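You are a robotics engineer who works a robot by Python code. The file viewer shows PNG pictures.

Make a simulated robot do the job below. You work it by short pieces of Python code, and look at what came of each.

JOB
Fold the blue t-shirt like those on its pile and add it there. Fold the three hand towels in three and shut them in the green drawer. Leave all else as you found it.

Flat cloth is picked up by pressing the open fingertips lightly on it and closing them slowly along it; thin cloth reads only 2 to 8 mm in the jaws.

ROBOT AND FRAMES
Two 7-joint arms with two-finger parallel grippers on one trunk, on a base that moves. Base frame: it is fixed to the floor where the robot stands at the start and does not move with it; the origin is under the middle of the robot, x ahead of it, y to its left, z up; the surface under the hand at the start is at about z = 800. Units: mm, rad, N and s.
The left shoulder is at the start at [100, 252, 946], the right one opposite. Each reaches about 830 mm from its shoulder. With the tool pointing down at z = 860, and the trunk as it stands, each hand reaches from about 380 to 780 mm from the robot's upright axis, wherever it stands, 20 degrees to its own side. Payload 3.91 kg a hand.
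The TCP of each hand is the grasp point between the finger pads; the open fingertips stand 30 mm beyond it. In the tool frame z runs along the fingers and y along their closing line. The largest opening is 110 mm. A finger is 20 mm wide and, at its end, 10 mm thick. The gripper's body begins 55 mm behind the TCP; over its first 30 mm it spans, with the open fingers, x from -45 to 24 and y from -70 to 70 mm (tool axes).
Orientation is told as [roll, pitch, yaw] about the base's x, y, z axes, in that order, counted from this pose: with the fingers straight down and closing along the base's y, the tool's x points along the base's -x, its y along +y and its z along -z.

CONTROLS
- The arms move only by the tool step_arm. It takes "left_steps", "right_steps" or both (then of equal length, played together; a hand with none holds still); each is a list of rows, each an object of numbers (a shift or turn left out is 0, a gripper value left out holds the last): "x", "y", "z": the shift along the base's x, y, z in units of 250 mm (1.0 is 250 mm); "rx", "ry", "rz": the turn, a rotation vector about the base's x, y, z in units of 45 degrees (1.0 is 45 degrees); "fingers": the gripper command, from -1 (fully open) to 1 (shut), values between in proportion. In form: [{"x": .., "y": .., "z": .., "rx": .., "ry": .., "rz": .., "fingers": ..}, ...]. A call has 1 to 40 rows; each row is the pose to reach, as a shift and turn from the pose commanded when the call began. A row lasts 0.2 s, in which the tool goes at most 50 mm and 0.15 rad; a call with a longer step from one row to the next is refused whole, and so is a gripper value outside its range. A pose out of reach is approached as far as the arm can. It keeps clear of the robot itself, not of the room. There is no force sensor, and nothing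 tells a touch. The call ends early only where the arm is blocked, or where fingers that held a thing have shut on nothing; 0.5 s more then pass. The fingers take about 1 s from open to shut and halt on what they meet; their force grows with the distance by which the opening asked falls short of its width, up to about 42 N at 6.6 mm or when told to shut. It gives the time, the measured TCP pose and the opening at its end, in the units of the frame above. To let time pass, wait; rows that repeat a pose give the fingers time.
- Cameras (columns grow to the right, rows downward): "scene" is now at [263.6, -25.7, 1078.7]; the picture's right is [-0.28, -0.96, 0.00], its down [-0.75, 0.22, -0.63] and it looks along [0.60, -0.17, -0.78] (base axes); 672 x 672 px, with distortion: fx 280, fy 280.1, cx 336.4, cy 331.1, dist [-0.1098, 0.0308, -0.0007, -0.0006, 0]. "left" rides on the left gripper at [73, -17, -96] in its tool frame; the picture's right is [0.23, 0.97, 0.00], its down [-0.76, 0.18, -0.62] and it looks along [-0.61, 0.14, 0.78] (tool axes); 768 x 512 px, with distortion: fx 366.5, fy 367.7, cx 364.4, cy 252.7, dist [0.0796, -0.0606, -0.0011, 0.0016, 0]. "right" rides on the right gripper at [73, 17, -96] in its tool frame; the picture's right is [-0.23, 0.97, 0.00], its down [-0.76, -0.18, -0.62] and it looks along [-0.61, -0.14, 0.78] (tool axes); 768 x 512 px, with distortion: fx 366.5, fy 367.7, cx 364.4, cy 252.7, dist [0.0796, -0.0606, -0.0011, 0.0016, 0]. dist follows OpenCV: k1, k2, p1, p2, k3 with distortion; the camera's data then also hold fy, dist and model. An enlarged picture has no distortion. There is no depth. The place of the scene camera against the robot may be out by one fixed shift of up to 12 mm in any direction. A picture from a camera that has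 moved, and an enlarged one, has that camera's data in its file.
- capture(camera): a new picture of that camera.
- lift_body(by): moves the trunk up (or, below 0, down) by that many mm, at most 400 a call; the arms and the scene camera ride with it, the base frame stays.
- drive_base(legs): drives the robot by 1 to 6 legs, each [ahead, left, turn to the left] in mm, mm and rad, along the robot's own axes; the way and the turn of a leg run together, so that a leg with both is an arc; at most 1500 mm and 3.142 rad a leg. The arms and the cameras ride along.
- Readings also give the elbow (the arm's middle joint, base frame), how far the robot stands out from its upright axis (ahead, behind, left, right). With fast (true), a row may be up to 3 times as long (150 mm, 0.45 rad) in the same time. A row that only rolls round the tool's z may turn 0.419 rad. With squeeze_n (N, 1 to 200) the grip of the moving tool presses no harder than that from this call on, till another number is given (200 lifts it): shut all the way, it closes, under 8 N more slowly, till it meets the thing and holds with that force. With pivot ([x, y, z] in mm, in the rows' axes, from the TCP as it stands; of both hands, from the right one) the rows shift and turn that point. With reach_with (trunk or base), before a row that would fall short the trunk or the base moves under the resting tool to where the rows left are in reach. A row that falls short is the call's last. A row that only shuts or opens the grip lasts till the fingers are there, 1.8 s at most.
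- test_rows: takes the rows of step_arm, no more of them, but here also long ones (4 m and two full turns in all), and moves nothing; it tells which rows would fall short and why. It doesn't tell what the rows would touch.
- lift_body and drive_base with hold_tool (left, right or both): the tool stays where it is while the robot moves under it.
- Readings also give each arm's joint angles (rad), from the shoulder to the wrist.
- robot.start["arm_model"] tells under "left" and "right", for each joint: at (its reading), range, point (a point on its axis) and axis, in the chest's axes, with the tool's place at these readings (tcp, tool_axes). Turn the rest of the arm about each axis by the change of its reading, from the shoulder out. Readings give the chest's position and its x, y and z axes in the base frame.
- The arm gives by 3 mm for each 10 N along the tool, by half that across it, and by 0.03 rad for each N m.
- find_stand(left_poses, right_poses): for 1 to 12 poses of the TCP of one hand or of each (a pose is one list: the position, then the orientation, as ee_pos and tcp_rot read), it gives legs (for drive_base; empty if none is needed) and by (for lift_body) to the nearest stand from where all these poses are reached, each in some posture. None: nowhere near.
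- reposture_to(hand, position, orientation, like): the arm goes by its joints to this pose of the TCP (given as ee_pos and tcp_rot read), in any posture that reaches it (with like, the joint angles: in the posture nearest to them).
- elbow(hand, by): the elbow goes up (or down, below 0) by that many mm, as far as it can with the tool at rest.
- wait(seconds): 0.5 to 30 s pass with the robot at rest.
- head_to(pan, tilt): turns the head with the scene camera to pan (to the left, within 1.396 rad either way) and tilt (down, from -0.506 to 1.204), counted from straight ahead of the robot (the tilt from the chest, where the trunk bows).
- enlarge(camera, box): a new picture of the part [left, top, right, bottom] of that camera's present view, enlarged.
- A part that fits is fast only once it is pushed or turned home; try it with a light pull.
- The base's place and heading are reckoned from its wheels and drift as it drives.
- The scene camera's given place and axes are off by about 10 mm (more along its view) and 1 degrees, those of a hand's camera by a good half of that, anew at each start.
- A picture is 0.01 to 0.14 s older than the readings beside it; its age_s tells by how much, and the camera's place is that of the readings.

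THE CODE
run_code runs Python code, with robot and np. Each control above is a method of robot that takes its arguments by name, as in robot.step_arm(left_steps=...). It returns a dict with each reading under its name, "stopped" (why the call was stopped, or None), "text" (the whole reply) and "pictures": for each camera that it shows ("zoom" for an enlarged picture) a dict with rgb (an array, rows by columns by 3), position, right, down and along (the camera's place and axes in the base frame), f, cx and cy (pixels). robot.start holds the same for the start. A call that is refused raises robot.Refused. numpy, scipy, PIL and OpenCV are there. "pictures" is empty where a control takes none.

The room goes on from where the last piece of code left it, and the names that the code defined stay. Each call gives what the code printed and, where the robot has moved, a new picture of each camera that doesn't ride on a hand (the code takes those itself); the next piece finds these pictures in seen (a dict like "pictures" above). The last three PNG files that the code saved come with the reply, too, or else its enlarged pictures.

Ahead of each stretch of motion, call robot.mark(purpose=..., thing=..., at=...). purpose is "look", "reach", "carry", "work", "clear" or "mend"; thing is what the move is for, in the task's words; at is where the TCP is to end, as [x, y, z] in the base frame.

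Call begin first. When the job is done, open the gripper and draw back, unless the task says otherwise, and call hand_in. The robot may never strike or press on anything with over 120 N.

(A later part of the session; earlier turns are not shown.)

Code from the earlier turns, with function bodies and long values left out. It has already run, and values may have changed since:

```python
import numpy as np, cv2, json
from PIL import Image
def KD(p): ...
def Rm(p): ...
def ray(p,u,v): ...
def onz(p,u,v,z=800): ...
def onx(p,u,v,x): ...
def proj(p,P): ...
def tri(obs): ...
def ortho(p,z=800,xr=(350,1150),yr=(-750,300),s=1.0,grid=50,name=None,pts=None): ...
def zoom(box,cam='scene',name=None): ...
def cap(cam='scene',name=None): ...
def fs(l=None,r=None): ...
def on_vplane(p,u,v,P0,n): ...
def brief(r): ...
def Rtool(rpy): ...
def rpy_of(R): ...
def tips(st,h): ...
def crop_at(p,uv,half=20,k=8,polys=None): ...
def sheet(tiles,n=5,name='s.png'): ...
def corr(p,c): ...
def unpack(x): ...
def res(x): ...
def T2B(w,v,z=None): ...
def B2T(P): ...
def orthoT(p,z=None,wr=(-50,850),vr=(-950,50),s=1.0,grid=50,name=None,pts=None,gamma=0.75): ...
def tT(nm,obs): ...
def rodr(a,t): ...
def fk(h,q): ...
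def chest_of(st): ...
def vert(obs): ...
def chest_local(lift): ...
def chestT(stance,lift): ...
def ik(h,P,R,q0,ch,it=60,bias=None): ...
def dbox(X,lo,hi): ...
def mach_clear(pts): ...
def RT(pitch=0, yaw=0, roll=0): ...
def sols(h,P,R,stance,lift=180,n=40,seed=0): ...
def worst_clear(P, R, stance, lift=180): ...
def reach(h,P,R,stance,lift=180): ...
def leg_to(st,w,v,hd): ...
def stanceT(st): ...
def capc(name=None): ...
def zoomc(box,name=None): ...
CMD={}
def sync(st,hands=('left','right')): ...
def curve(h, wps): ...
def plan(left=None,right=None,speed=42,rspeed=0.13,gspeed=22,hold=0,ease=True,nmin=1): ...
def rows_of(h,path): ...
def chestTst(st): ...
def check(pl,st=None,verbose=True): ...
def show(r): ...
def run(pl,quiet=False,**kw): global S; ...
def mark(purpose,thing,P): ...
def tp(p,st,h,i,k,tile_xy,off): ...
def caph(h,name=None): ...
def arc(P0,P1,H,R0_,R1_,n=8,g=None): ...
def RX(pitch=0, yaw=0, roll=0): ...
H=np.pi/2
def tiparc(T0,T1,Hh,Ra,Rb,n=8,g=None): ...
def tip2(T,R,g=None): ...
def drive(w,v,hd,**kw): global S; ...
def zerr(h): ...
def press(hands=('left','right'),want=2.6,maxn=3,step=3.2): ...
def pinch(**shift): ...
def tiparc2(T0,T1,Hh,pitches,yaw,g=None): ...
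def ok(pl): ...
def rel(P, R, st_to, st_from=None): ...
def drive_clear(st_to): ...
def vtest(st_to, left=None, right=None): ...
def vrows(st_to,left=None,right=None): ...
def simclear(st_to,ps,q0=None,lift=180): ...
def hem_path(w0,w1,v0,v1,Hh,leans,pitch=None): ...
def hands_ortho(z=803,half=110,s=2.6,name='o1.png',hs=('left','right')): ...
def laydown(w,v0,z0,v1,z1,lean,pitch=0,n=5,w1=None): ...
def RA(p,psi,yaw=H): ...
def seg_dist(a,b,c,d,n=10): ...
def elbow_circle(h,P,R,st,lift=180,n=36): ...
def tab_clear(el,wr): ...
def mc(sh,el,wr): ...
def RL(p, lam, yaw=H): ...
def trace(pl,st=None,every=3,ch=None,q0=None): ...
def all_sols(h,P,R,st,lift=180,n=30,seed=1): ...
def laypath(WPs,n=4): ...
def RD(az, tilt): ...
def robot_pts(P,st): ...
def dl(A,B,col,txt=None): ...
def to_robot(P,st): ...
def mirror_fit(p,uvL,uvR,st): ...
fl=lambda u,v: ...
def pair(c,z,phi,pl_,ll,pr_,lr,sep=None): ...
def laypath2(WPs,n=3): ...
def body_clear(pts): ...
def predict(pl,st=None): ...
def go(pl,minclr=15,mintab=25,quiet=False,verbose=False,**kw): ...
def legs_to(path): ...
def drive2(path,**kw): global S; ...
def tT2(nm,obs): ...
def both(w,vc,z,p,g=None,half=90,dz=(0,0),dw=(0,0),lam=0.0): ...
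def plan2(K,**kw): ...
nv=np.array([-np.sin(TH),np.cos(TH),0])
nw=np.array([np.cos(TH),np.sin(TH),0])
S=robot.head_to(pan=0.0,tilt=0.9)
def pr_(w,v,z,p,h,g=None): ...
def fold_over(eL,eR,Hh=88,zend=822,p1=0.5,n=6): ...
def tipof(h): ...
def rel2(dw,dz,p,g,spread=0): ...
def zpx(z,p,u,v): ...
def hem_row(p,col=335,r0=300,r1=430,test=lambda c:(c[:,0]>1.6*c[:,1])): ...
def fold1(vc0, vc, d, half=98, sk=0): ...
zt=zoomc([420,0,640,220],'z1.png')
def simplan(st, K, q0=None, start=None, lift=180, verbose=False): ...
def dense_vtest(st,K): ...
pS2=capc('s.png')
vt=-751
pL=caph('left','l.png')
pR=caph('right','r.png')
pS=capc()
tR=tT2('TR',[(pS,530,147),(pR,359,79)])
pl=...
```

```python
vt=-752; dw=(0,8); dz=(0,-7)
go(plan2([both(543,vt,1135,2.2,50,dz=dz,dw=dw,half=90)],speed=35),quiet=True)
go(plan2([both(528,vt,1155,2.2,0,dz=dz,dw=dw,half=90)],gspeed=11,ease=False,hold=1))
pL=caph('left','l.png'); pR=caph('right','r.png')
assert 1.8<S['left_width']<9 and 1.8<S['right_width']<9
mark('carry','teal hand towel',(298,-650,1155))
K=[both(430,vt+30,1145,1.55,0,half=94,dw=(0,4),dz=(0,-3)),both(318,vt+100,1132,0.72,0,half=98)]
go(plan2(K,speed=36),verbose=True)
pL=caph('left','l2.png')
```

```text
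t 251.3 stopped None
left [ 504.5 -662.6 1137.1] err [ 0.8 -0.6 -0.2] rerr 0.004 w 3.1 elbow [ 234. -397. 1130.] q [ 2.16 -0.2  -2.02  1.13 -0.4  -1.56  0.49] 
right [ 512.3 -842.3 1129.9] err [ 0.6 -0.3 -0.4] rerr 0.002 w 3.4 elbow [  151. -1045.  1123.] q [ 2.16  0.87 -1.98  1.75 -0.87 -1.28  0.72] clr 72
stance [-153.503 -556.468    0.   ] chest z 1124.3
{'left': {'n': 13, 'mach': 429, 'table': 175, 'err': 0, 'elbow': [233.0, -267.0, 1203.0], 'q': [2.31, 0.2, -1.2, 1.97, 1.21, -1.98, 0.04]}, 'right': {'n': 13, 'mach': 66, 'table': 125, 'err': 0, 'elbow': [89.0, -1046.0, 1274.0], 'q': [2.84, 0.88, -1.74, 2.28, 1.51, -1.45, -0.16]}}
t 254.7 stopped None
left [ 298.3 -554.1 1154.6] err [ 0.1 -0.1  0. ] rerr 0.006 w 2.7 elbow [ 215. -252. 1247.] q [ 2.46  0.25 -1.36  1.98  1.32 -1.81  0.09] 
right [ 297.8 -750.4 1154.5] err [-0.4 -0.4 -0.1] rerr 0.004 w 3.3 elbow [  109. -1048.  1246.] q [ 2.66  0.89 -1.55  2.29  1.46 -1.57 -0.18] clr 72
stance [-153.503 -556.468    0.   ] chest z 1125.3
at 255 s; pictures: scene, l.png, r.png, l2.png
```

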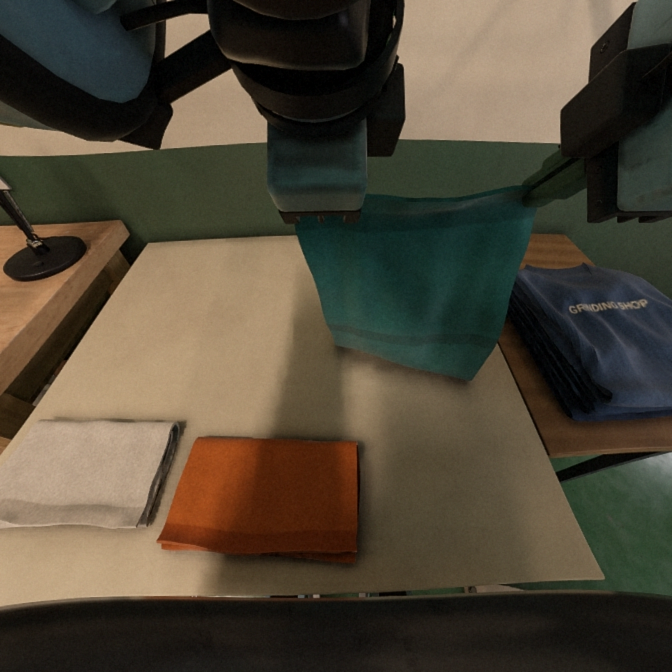

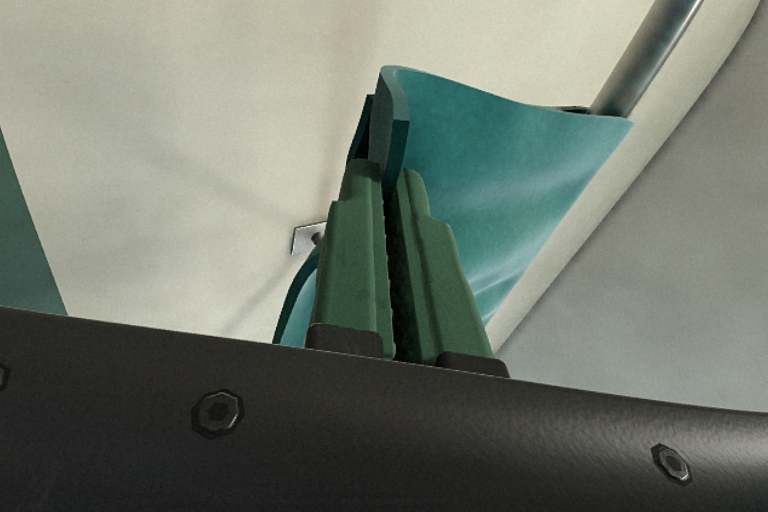

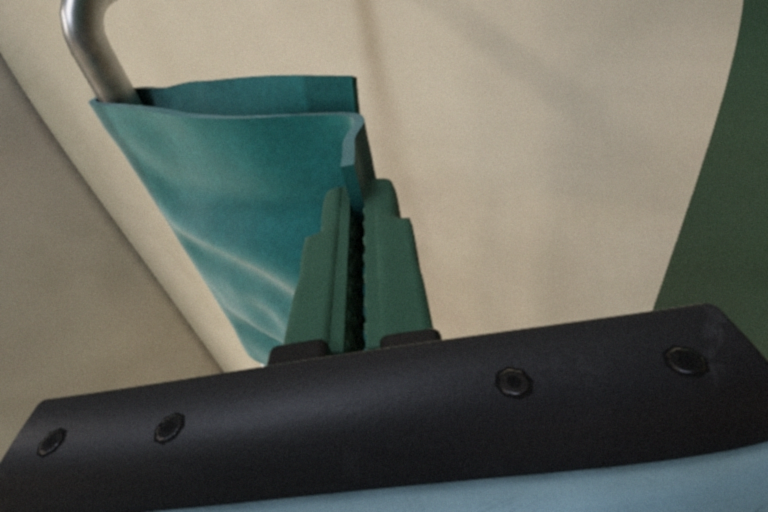

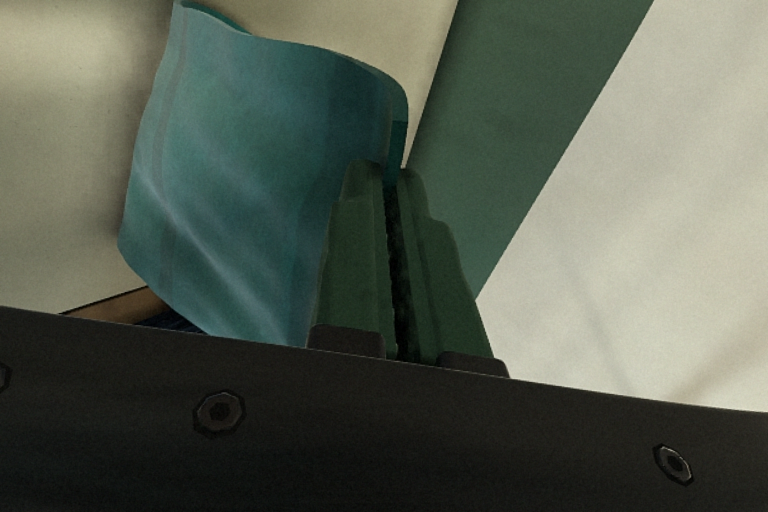

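```python
K=[both(365,-625,1200,1.05,0,half=98),both(410,-566,1252,1.3,0,half=98)]
mark('carry','teal hand towel',(415,-450,1260))
go(plan2(K,speed=30),verbose=True)
print(drive_clear((-120,-440,0)))
drive(-120,-438,0.0)
pS=capc('s.png')
```

```text
{'left': {'n': 7, 'mach': 473, 'table': 302, 'err': 0, 'elbow': [177.0, -164.0, 1263.0], 'q': [2.57, 0.52, -1.46, 2.06, 0.82, -1.61, -0.1]}, 'right': {'n': 7, 'mach': 72, 'table': 302, 'err': 0, 'elbow': [153.0, -968.0, 1287.0], 'q': [2.7, 0.59, -1.6, 2.09, 0.88, -1.51, -0.04]}}
t 257.2 stopped None
left [ 381.8 -468.2 1259.6] err [ 0.7 -0.2 -0.4] rerr 0.005 w 2.7 elbow [ 175. -164. 1269.] q [ 2.59  0.52 -1.48  2.06  0.83 -1.6  -0.08] 
right [ 380.9 -664.5 1259.6] err [-0.2 -0.5 -0.4] rerr 0.004 w 3.3 elbow [ 163. -968. 1273.] q [ 2.63  0.59 -1.53  2.09  0.85 -1.56 -0.08] clr 71
stance [-153.503 -556.468    0.   ] chest z 1125.8
73.11411884274375
t 259.6 stopped None
left [ 415.2 -348.8 1259.6] err [0. 0. 0.] rerr 0.0 w 2.7 elbow [ 208.  -45. 1269.] q [ 2.59  0.52 -1.48  2.06  0.83 -1.6  -0.08] 
right [ 414.9 -545.1 1259.6] err [0. 0. 0.] rerr 0.0 w 3.3 elbow [ 196. -849. 1273.] q [ 2.63  0.59 -1.53  2.09  0.85 -1.56 -0.08] clr 189
stance [-120.32  -440.537    0.006] chest z 1125.7
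at 260 s; pictures: scene, s.png
```

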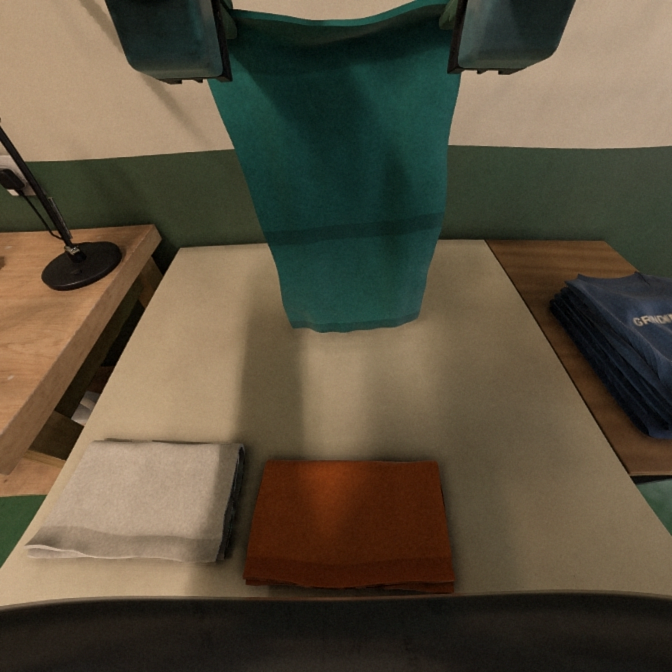

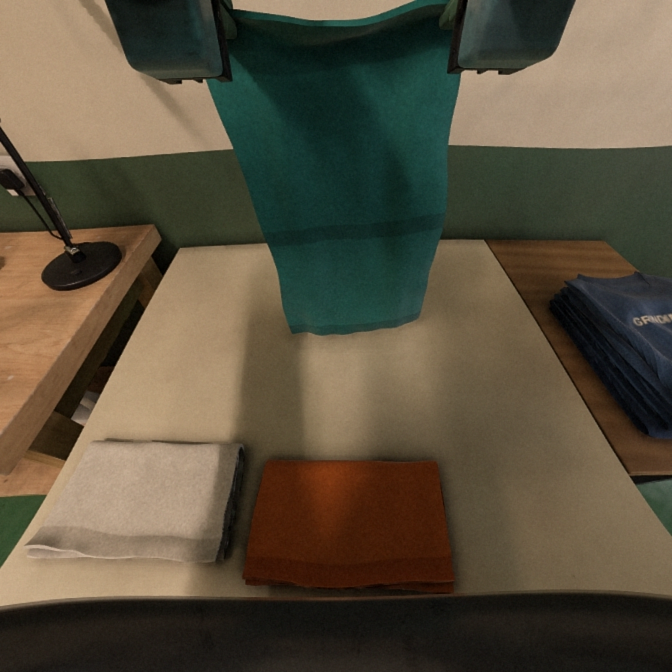

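```python
print('orange far',[B2T(onz(pS,u,v,808)).round() for u,v in [(265,461),(438,461)]])
vc=-444
mark('carry','teal hand towel',(202,vc,985))
K=[both(470,vc,1249,1.3,0,half=98),both(496,vc,1243,1.28,0,half=98),both(472,vc,1213,1.2,0,half=98),both(332,vc,1083,0.7,0,half=98),both(206,vc,955,0.12,0,half=98)]
go(plan2(K,speed=24),verbose=True)
pL=caph('left'); pR=caph('right')
a=orthoT(pL,z=800,wr=(160,580),vr=(-620,-280),s=1.8,grid=20); b=orthoT(pR,z=800,wr=(160,580),vr=(-620,-280),s=1.8,grid=20)
Image.fromarray(np.hstack([a,b])).save('o1.png')
```

```text
orange far [array([ 201., -331.,  808.]), array([ 196., -592.,  808.])]
{'left': {'n': 20, 'mach': 628, 'table': 204, 'err': 0, 'elbow': [247.0, -45.0, 1157.0], 'q': [2.19, 0.52, -1.46, 2.4, 1.65, -1.64, 0.31]}, 'right': {'n': 20, 'mach': 190, 'table': 256, 'err': 0, 'elbow': [239.0, -845.0, 1173.0], 'q': [2.26, 0.58, -1.52, 2.43, 1.68, -1.59, 0.29]}}
t 264.6 stopped None
left [ 202.  -345.9  984.8] err [-0.4  0.1  0. ] rerr 0.004 w 2.7 elbow [ 247.  -46. 1157.] q [ 2.19  0.52 -1.46  2.4   1.65 -1.65  0.32] 
right [ 202.2 -542.1  984.5] err [-0.3 -0.1 -0.3] rerr 0.004 w 3.3 elbow [ 239. -846. 1171.] q [ 2.26  0.58 -1.52  2.43  1.67 -1.59  0.29] clr 189
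stance [-120.211 -440.447    0.006] chest z 1125.3
at 265 s; pictures: scene, o1.png
```

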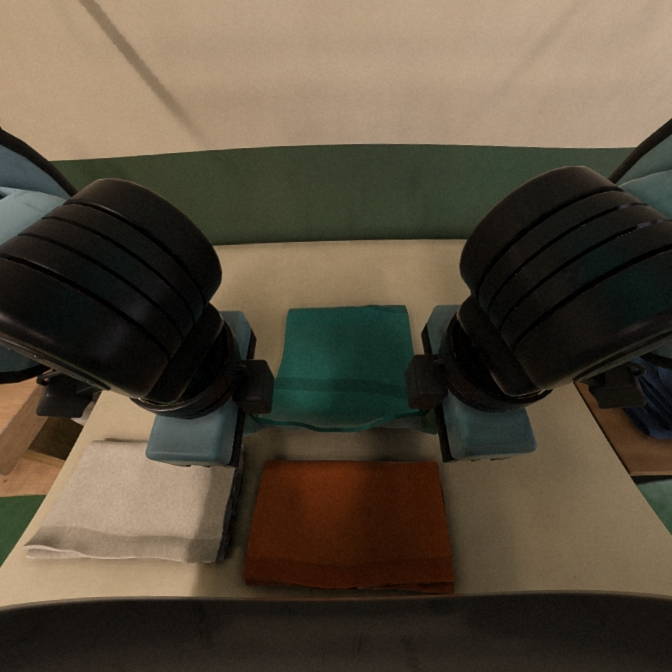

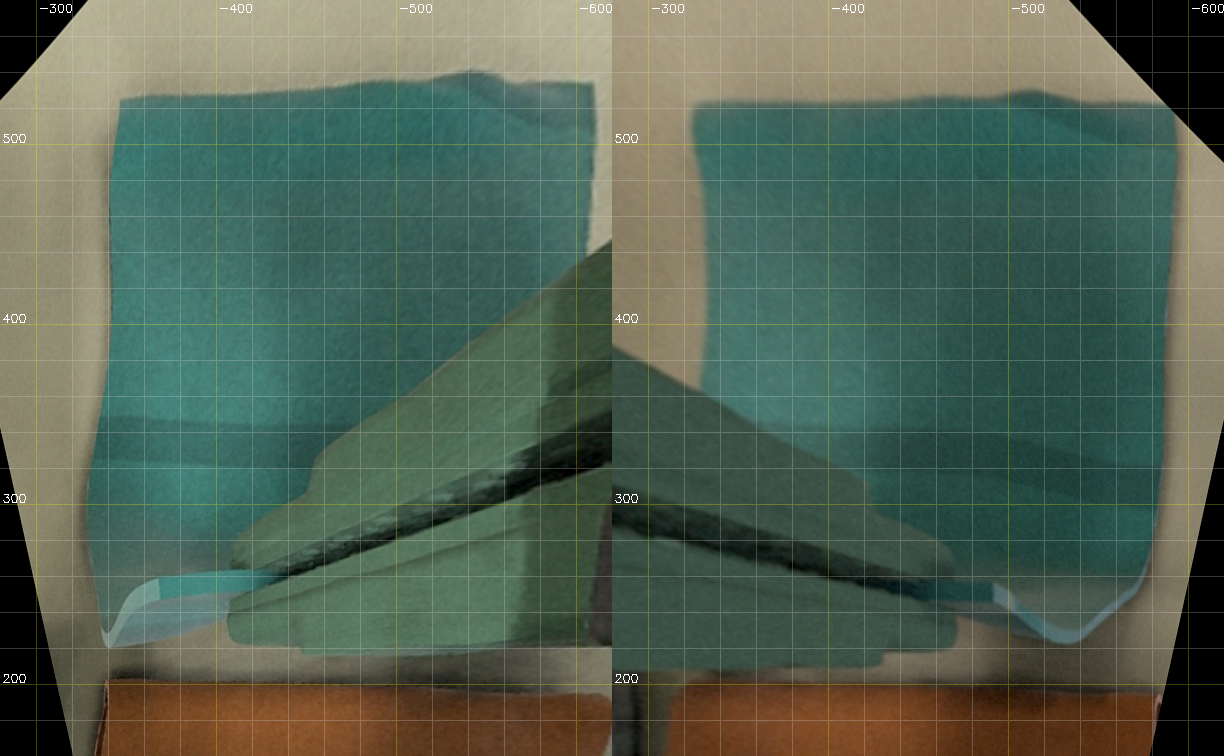

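```python
z1=zoomc([275,270,425,420],'z1.png')
uv=proj(pL,T2B(520,-360,802))[0]; print(uv)
zl=zoom([int(uv[0])-110,max(0,int(uv[1])-60),min(768,int(uv[0])+50),int(uv[1])+100],'left','z2.png')
Image.fromarray(pR['rgb']).save('r.png')
```

```text
[696.799 162.095]
at 265 s; pictures: z1.png, z2.png, r.png
```

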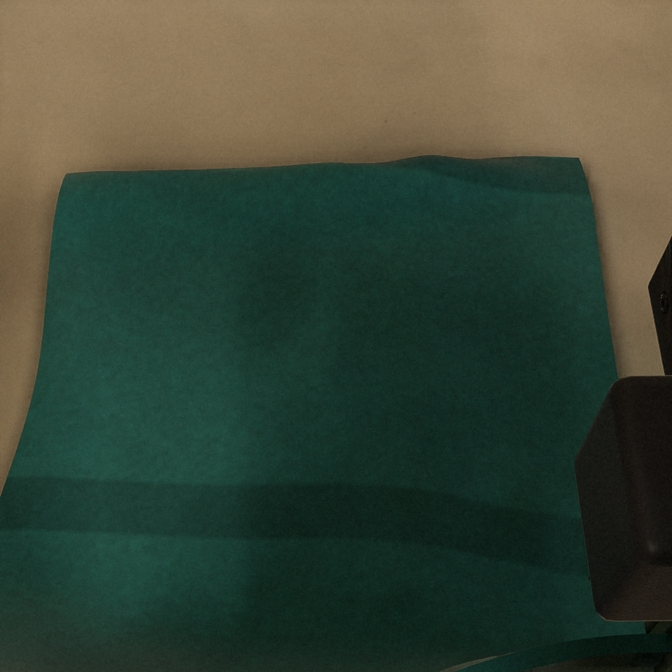

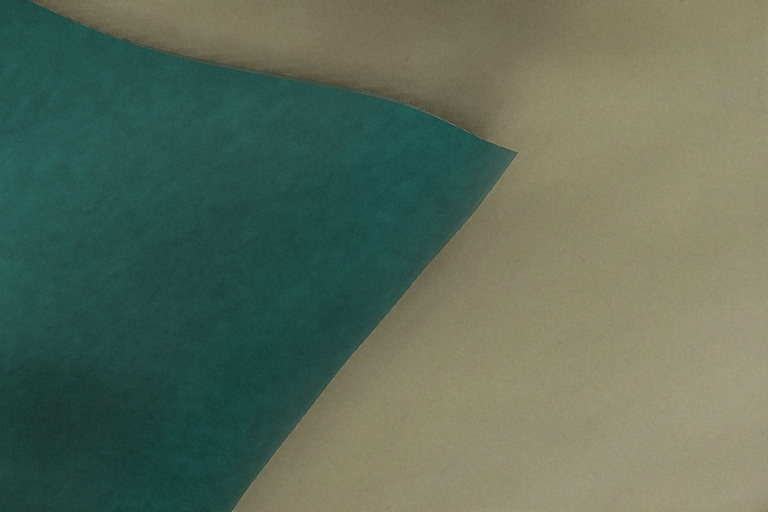

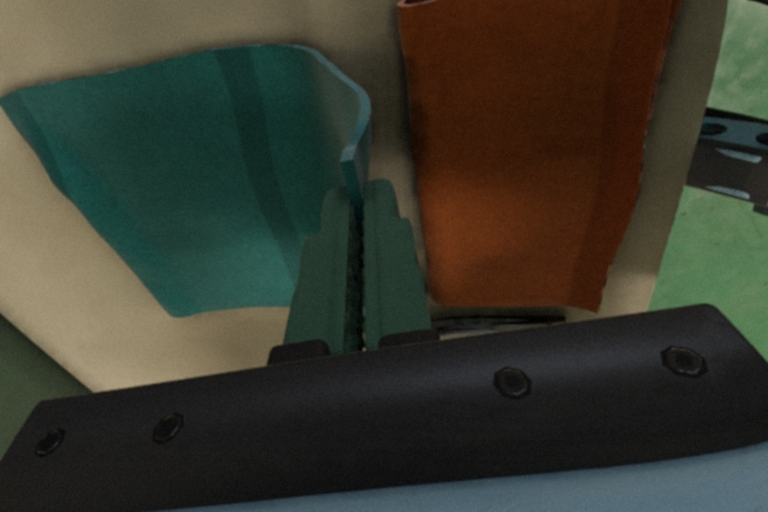

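```python
mark('mend','teal hand towel',(198,-450,1065))
go(plan2([both(200,-450,1032,0.1,0,half=98)],speed=22),verbose=True)
pS=capc(); orthoT(pS,z=801,wr=(150,600),vr=(-680,-230),s=1.6,name='o2.png'); z1=zoomc([275,270,425,420],'z1.png')
```

```text
{'left': {'n': 6, 'mach': 625, 'table': 208, 'err': 0, 'elbow': [241.0, -54.0, 1202.0], 'q': [2.33, 0.49, -1.31, 2.31, 1.9, -1.72, 0.29]}, 'right': {'n': 6, 'mach': 190, 'table': 258, 'err': 0, 'elbow': [224.0, -851.0, 1214.0], 'q': [2.39, 0.6, -1.36, 2.36, 1.94, -1.67, 0.23]}}
t 266.8 stopped None
left [ 197.3 -351.4 1061.9] err [0.3 0.6 0. ] rerr 0.005 w 2.7 elbow [ 242.  -53. 1200.] q [ 2.32  0.49 -1.31  2.31  1.9  -1.72  0.29] 
right [ 196.7 -547.2 1061.1] err [-0.3  0.8 -0.8] rerr 0.005 w 3.3 elbow [ 225. -849. 1215.] q [ 2.39  0.59 -1.37  2.36  1.93 -1.67  0.24] clr 189
stance [-120.31  -440.437    0.006] chest z 1125.9
at 267 s; pictures: scene, o2.png, z1.png
```

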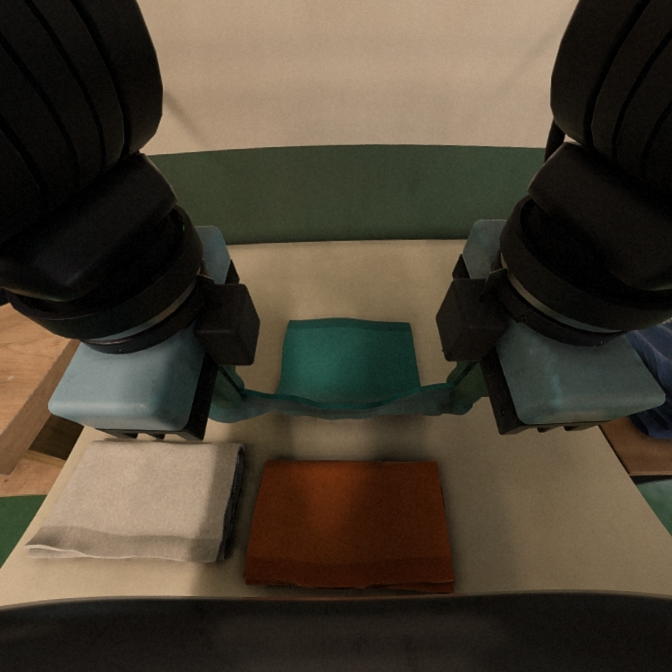

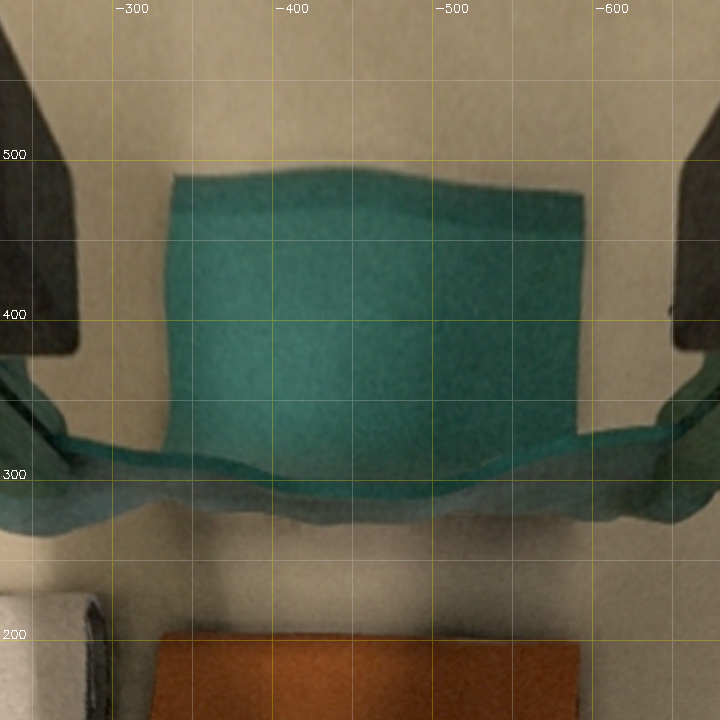

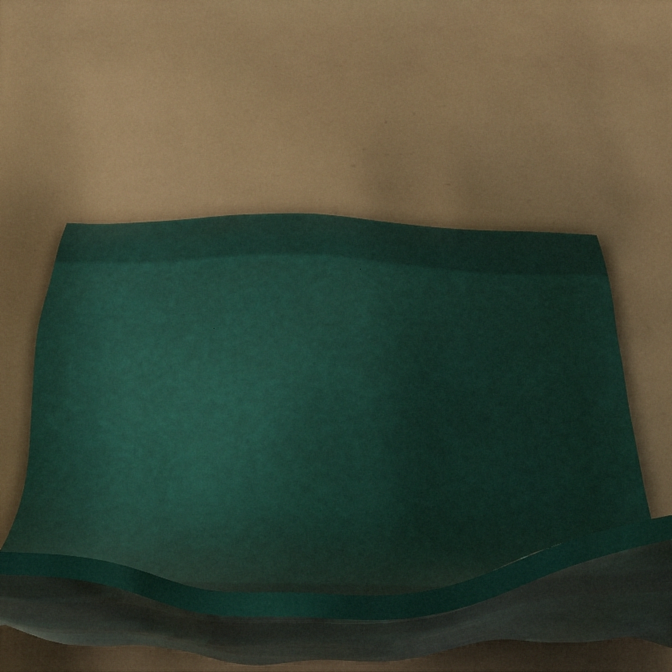

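```python
K,K2=fold1(-458,-462,116,sk=3)
K=[both(180,-456,958,0.08,0,half=98)]+K
mark('work','teal hand towel',(306,-462,843))
go(plan2(K,speed=30),quiet=True,verbose=True)
mark('clear','teal hand towel',(459,-462,878))
go(plan2(K2,speed=36,gspeed=14))
pL=caph('left'); pR=caph('right'); pS=capc()
a=orthoT(pL,z=801,wr=(130,550),vr=(-620,-280),s=1.8,grid=20); b=orthoT(pR,z=801,wr=(130,550),vr=(-620,-280),s=1.8,grid=20)
Image.fromarray(np.hstack([a,b])).save('o1.png'); orthoT(pS,z=807,wr=(20,520),vr=(-680,-230),s=1.6,name='o2.png');
```

```text
{'left': {'n': 12, 'mach': 610, 'table': 127, 'err': 0, 'elbow': [259.0, -88.0, 1052.0], 'q': [1.87, 0.38, -1.6, 1.59, 1.8, -1.63, -0.36]}, 'right': {'n': 12, 'mach': 190, 'table': 155, 'err': 4, 'elbow': [247.0, -831.0, 1068.0], 'q': [1.92, 0.53, -1.68, 1.7, 1.83, -1.58, -0.41]}}
t 272.6 stopped None
left [ 459.5 -361.4  878.3] err [0.5 0.6 0.4] rerr 0.003 w 38.5 elbow [ 275. -131. 1088.] q [ 1.98  0.25 -1.59  1.2   1.59 -1.57 -0.63] 
right [ 459.4 -561.4  878.1] err [0.4 0.6 0.2] rerr 0.003 w 40.9 elbow [ 268. -785. 1097.] q [ 2.01  0.38 -1.64  1.29  1.63 -1.54 -0.66] clr 189
stance [-120.211 -440.447    0.006] chest z 1125.9
at 273 s; pictures: scene, o1.png, o2.png
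```

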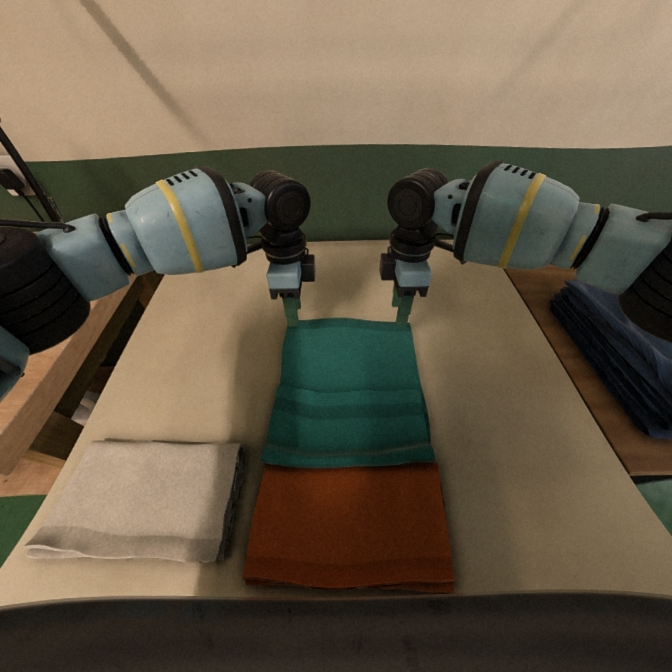

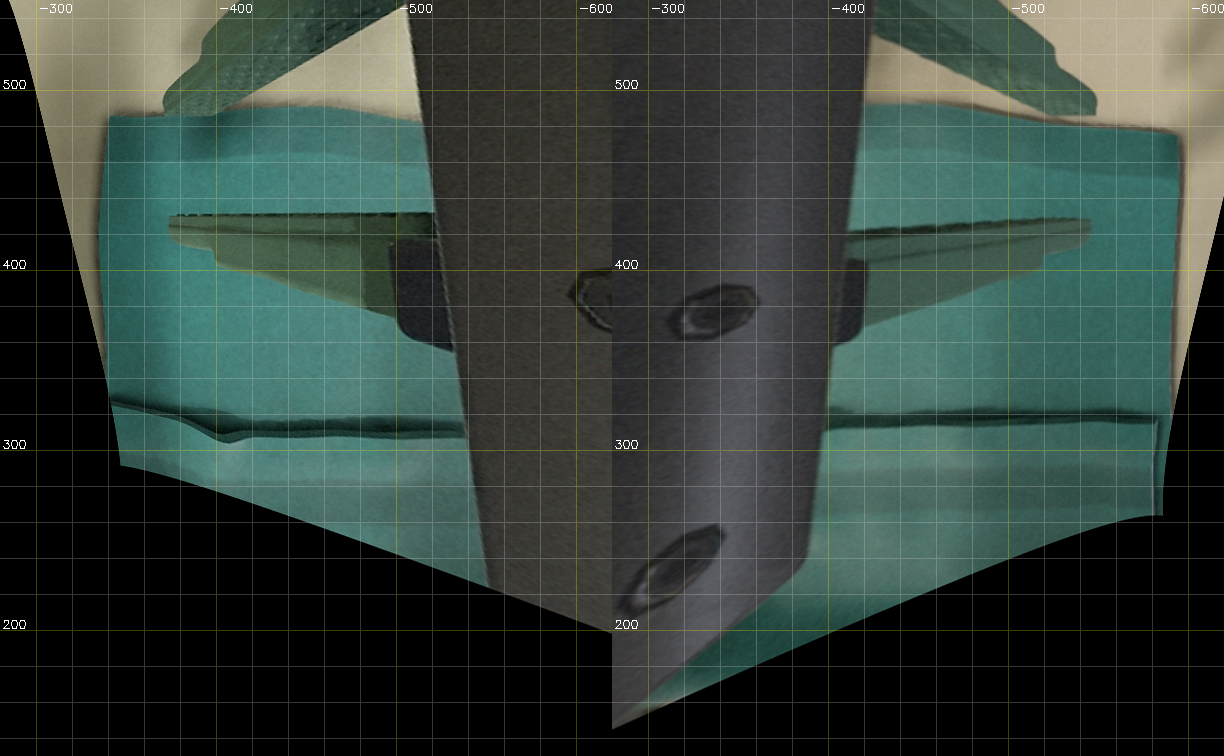

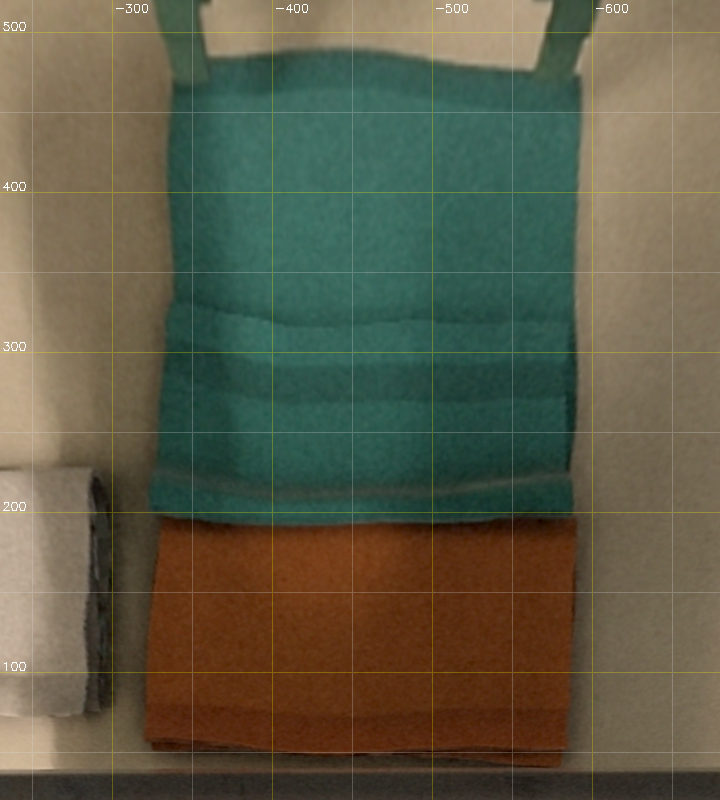

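```python
mark('reach','teal hand towel',(452,-465,828))
pl=plan(left=[pr_(471,-367,813,-0.07,'left',40),pr_(471,-367,795,-0.07,'left',40)],right=[pr_(463,-564,813,-0.07,'right',40),pr_(463,-564,794,-0.07,'right',40)],speed=20,hold=1)
go(pl,quiet=True)
press(want=2.2)
hands_ortho(z=801,half=70,s=4.2)
pinch(left=(-14,0,0.5),right=(-14,0,0.5))
assert 2.5<S['left_width']<12 and 2.5<S['right_width']<12
mark('work','teal hand towel',(482,-465,838))
go(plan(left=[(CMD['left'][0]+[8,0,10],),(CMD['left'][0]+[27,0,13],)],right=[(CMD['right'][0]+[8,0,10],),(CMD['right'][0]+[30,0,13],)],speed=16))
pS=capc(); orthoT(pS,z=807,wr=(20,520),vr=(-680,-230),s=1.6,name='o2.png'); pL=caph('left','l.png')
```

```text
press {'left': (828.0, np.float64(3.1)), 'right': (826.9, np.float64(3.0))}
t 275.7 stopped None
left [ 460.8 -367.2  829.1] err [ 1.7 -0.2  3.7] rerr 0.008 w 6.5 elbow [ 273. -137. 1065.] q [ 1.92  0.23 -1.63  1.18  1.52 -1.46 -0.62] 
right [ 452.  -563.2  827.7] err [0.9 0.8 3.3] rerr 0.007 w 6.4 elbow [ 264. -791. 1075.] q [ 1.95  0.4  -1.69  1.33  1.56 -1.42 -0.64] clr 189
stance [-120.211 -440.447    0.006] chest z 1125.8
t 276.9 stopped None
left [ 486.1 -366.8  838.9] err [-0.   0.2  0.5] rerr 0.004 w 5.5 elbow [ 276. -158. 1069.] q [ 1.93  0.17 -1.61  1.02  1.54 -1.49 -0.72] 
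right [ 480.8 -563.8  837.5] err [-0.3  0.2  0.1] rerr 0.003 w 5.4 elbow [ 270. -770. 1077.] q [ 1.96  0.34 -1.66  1.17  1.57 -1.46 -0.74] clr 189
stance [-120.31  -440.437    0.006] chest z 1125.8
at 277 s; pictures: scene, o1.png, o2.png, l.png
```

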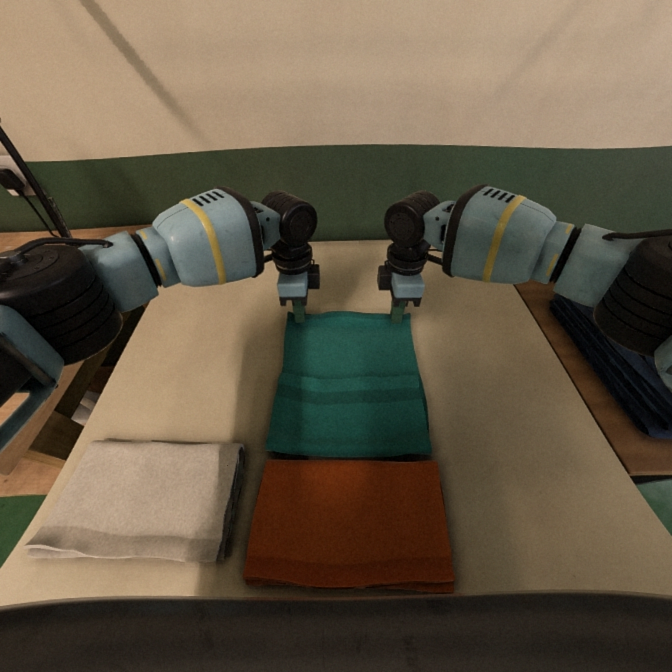

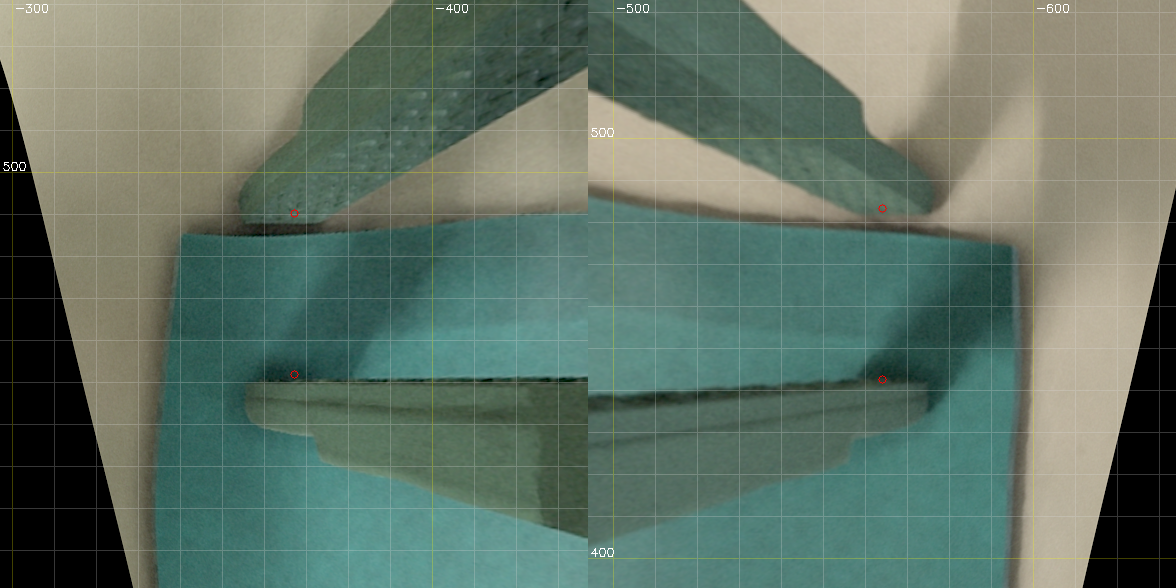

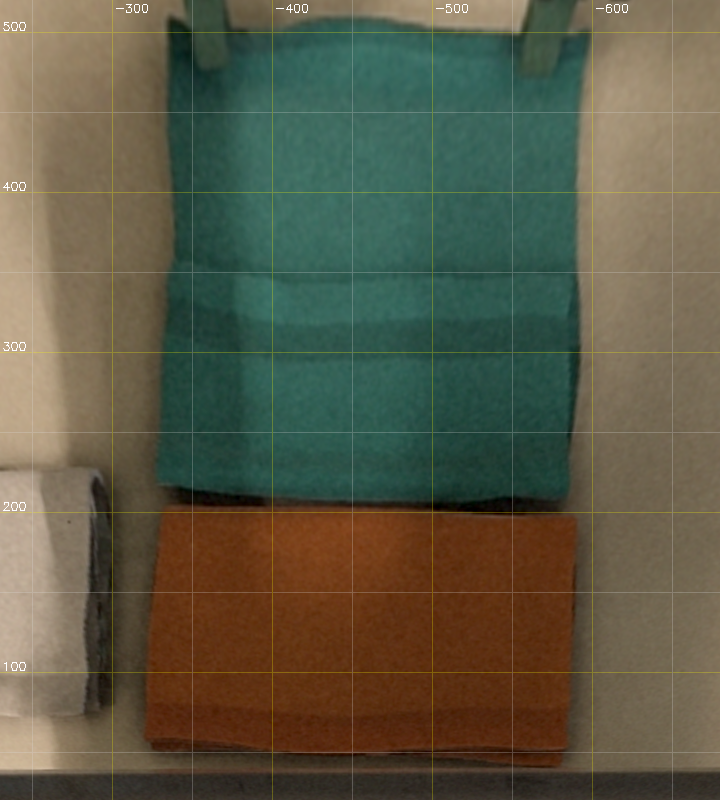

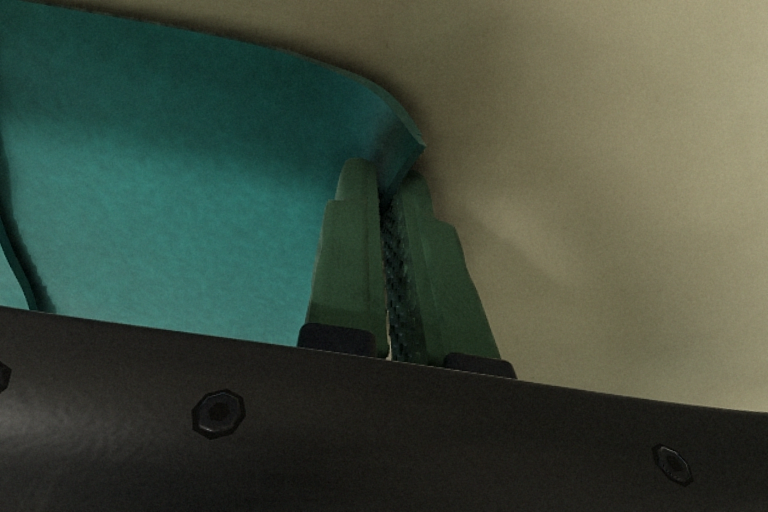

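```python
mark('work','teal hand towel',(230,-460,848))
wp=fold_over((246,-361),(242,-560),Hh=84)
go(plan(**wp,speed=32),quiet=True)
pL=caph('left','l.png')
T0={h:tipof(h) for h in ('left','right')}
mark('clear','teal hand towel',(270,-450,960))
K=[rel2(-2,1,0.49,0,2),rel2(-8,5,0.45,26,2),rel2(-26,24,0.3,36,2),rel2(-3,80,0.25,44),both(290,-450,950,0.25,50,half=125)]
go(plan2(K,speed=36,gspeed=14),verbose=True)
pS=capc(); orthoT(pS,z=810,wr=(20,520),vr=(-680,-230),s=1.6,name='o2.png');
```

```text
Traceback (most recent call last):
  File "code143", line 3, in <module>
    go(plan(**wp,speed=32),quiet=True)
    ~~^^^^^^^^^^^^^^^^^^^^^^^^^^^^^^^^
  File "code91", line 17, in go
    if not o or min(p['mach'] for p in pr.values())<minclr or min(p['table'] for p in pr.values())<mintab: raise RuntimeError(f'not run: {t}; {pr}')
                                                                                                           ^^^^^^^^^^^^^^^^^^^^^^^^^^^^^^^^^^^^^^^^^
RuntimeError: not run: right hand would fall short: row 11, 12 (row 11: joint 4 at its end (1 is at the shoulder); short by 9.0 mm and 0.017 rad; the last pose is in reach with the trunk moved by 50.0 mm; with reach_with the robot looks for a place from which the rows are in reach); {'left': {'n': 12, 'mach': 595, 'table': 142, 'err': 0, 'elbow': [261.0, -83.0, 1073.0], 'q': [1.96, 0.39, -1.89, 2.43, 0.79, -1.66, 0.52]}, 'right': {'n': 12, 'mach': 190, 'table': 146, 'err': 36, 'elbow': [240.0, -836.0, 1045.0], 'q': [1.85, 0.54, -1.81, 2.42, 0.75, -1.68, 0.35]}}
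at 277 s; pictures: scene
```

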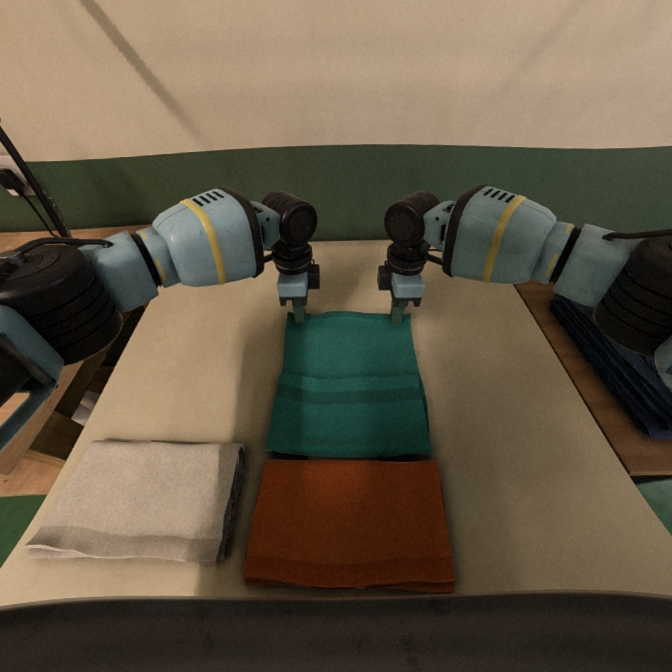

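```python
mark('work','teal hand towel',(232,-460,850))
wp=fold_over((246,-361),(243,-559),Hh=84,p1=0.37)
go(plan(**wp,speed=32),quiet=True,verbose=True)
pL=caph('left','l.png')
T0={h:tipof(h) for h in ('left','right')}
mark('clear','teal hand towel',(280,-450,960))
K=[rel2(-2,1,0.36,0,2),rel2(-9,4,0.32,26,2),rel2(-28,20,0.18,36,2),rel2(-3,75,0.15,44),both(290,-450,940,0.25,44,half=125)]
go(plan2(K,speed=36,gspeed=14),verbose=True)
pS=capc(); orthoT(pS,z=810,wr=(20,520),vr=(-680,-230),s=1.6,name='o2.png');
```

```text
{'left': {'n': 12, 'mach': 609, 'table': 138, 'err': 0, 'elbow': [257.0, -70.0, 1076.0], 'q': [1.96, 0.44, -1.82, 2.38, 0.95, -1.59, 0.42]}, 'right': {'n': 12, 'mach': 190, 'table': 168, 'err': 0, 'elbow': [237.0, -853.0, 1083.0], 'q': [1.98, 0.6, -1.86, 2.48, 0.91, -1.55, 0.37]}}
{'left': {'n': 9, 'mach': 610, 'table': 139, 'err': 0, 'elbow': [233.0, -16.0, 1148.0], 'q': [2.18, 0.62, -1.55, 2.28, 1.44, -1.6, 0.08]}, 'right': {'n': 9, 'mach': 190, 'table': 171, 'err': 0, 'elbow': [217.0, -883.0, 1160.0], 'q': [2.23, 0.71, -1.61, 2.32, 1.46, -1.55, 0.04]}}
t 282.0 stopped None
left [ 282.8 -324.1  969.6] err [0.3 0.9 0.5] rerr 0.005 w 44.2 elbow [ 232.  -16. 1149.] q [ 2.17  0.62 -1.55  2.28  1.44 -1.6   0.08] 
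right [ 282.7 -574.7  968.9] err [ 0.1  0.3 -0.2] rerr 0.007 w 44.2 elbow [ 217. -884. 1158.] q [ 2.22  0.71 -1.6   2.32  1.45 -1.55  0.04] clr 189
stance [-120.211 -440.447    0.006] chest z 1127.7
at 282 s; pictures: scene, l.png, o2.png
```

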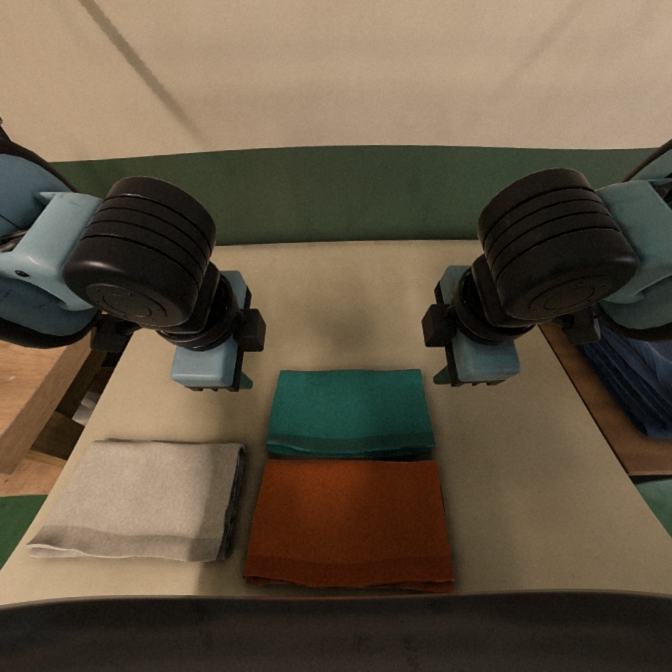

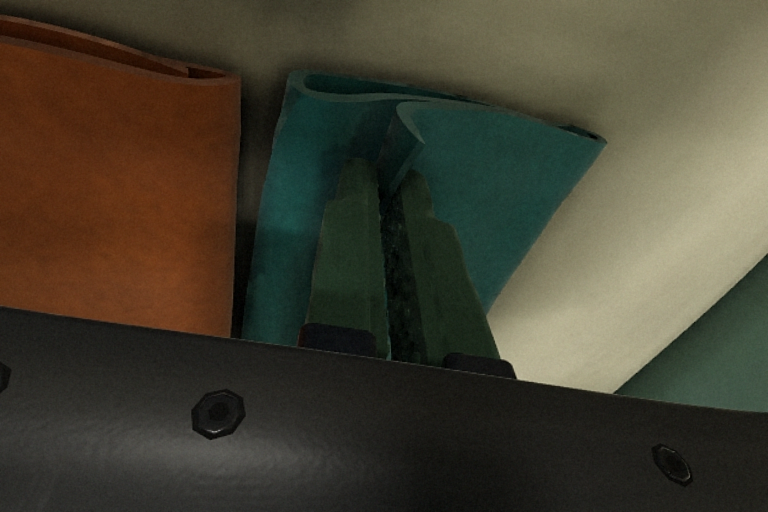

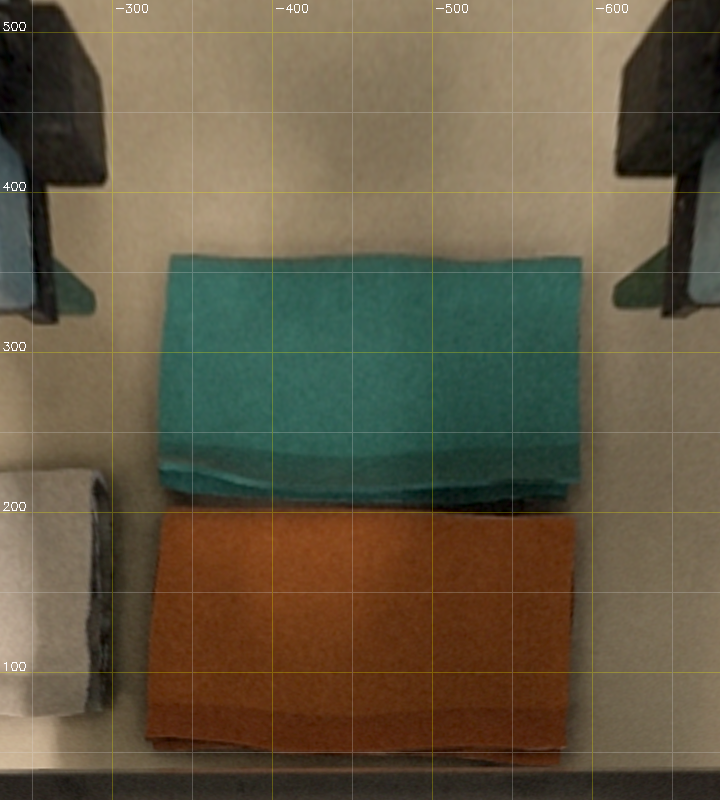

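```python
def hl(w,p,lam=0.0,v=-212,z=717,g=30): return (np.array([w,v,z],float),RL(p,lam,-H),g)
for st in [(-420,-345,0),(-440,-345,0),(-440,-330,-0.05),(-460,-340,0)]:
    print(st,round(drive_clear(st)))
    for lamE,pE in [(0.0,-0.3),(0.4,-0.2),(0.5,0.0)]:
        Ls=[hl(-45,0.65,lamE*0.5),hl(-130,0.45,lamE*0.7),hl(-220,0.15+pE/2,lamE),hl(-305,pE,lamE)]
        print('  pull',lamE,pE,vrows(st,left=[l[:2] for l in Ls])[:160].replace('\n',' '))
    for nm,w,vc_ in [('A',95,-163),('B',66,-456),('C',230,-461)]:
        K=[both(w,vc_,900,0.2,50,half=90),both(w,vc_,797,0.17,50,half=90),both(w+22,vc_,800,0.37,0,half=90),both(w+22,vc_,980,0.3,0,half=90),both(-50,-258,980,0.1,0,half=90),both(-50,-258,830,0.0,0,half=90),both(-180,-258,690,-0.1,0,half=90)]
        print('  ',nm,vrows(st,left=[k[0][:2] for k in K],right=[k[1][:2] for k in K])[:260].replace('\n',' '))
```

```text
(-420, -345, 0) 100
  pull 0.0 -0.3 every row is in reach
  pull 0.4 -0.2 left hand would fall short: row 4 (row 4: joint 4 at its end (1 is at the shoulder); short by 64.0 mm and 0.192 rad; the last pose is in reach with the trunk mo
  pull 0.5 0.0 left hand would fall short: row 4 (row 4: joint 4 at its end (1 is at the shoulder); short by 74.0 mm and 0.122 rad; the last pose is in reach with the trunk mo
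   A every row is in reach
   B every row is in reach
   C every row is in reach
(-440, -345, 0) 88
  pull 0.0 -0.3 every row is in reach
  pull 0.4 -0.2 left hand would fall short: row 4 (row 4: joint 4 at its end (1 is at the shoulder); short by 11.0 mm and 0.035 rad; the last pose is in reach with the trunk mo
  pull 0.5 0.0 left hand would fall short: row 4 (row 4: joint 4 at its end (1 is at the shoulder); short by 47.0 mm and 0.07 rad; the last pose is in reach with the trunk mov
   A every row is in reach
   B every row is in reach
   C every row is in reach
(-440, -330, -0.05) 76
  pull 0.0 -0.3 every row is in reach
  pull 0.4 -0.2 left hand would fall short: row 4 (row 4: joint 4 at its end (1 is at the shoulder); short by 33.0 mm and 0.087 rad; the last pose is in reach with the trunk mo
  pull 0.5 0.0 left hand would fall short: row 4 (row 4: joint 4 at its end (1 is at the shoulder); short by 59.0 mm and 0.105 rad; the last pose is in reach with the trunk mo
   A every row is in reach
   B every row is in reach
   C every row is in reach
(-460, -340, 0) 83
  pull 0.0 -0.3 every row is in reach
  pull 0.4 -0.2 every row is in reach
  pull 0.5 0.0 left hand would fall short: row 4 (row 4: joint 4 at its end (1 is at the shoulder); short by 19.0 mm and 0.035 rad; the last pose is in reach with the trunk mo
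   A every row is in reach
   B every row is in reach
   C left hand would fall short: row 1, 2, 3, 4 (row 1: the arm would meet the robot's body; short by 6.0 mm and 0.0 rad; another posture of the arm reaches the last pose; with reach_with the robot looks for a place from which the rows are in reach)
at 282 s; pictures: scene
```

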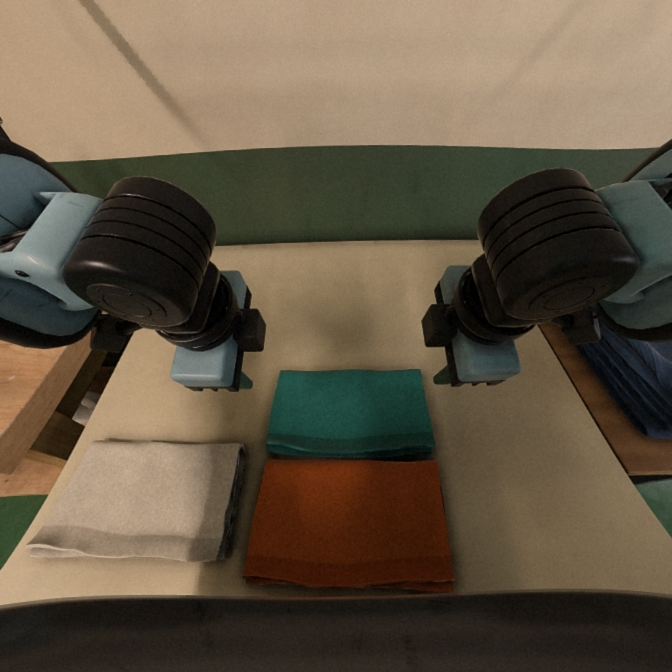

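```python
mark('reach','green drawer',(-35,-225,970))
drive(-437,-343,0.015)
pS=capc('s.png'); z1=zoomc([170,370,430,530],'z1.png'); pL=caph('left','l.png')
```

```text
t 284.5 stopped None
left [ -39.1 -216.8  969.6] err [0. 0. 0.] rerr 0.0 w 44.2 elbow [ -95.   90. 1149.] q [ 2.17  0.62 -1.55  2.28  1.44 -1.6   0.08] 
right [ -33.8 -466.7  969.2] err [0. 0. 0.] rerr 0.0 w 44.2 elbow [ -92. -778. 1158.] q [ 2.22  0.71 -1.6   2.32  1.45 -1.55  0.04] clr 106
stance [-438.573 -339.942    0.022] chest z 1127.6
at 284 s; pictures: scene, s.png, z1.png, l.png
```

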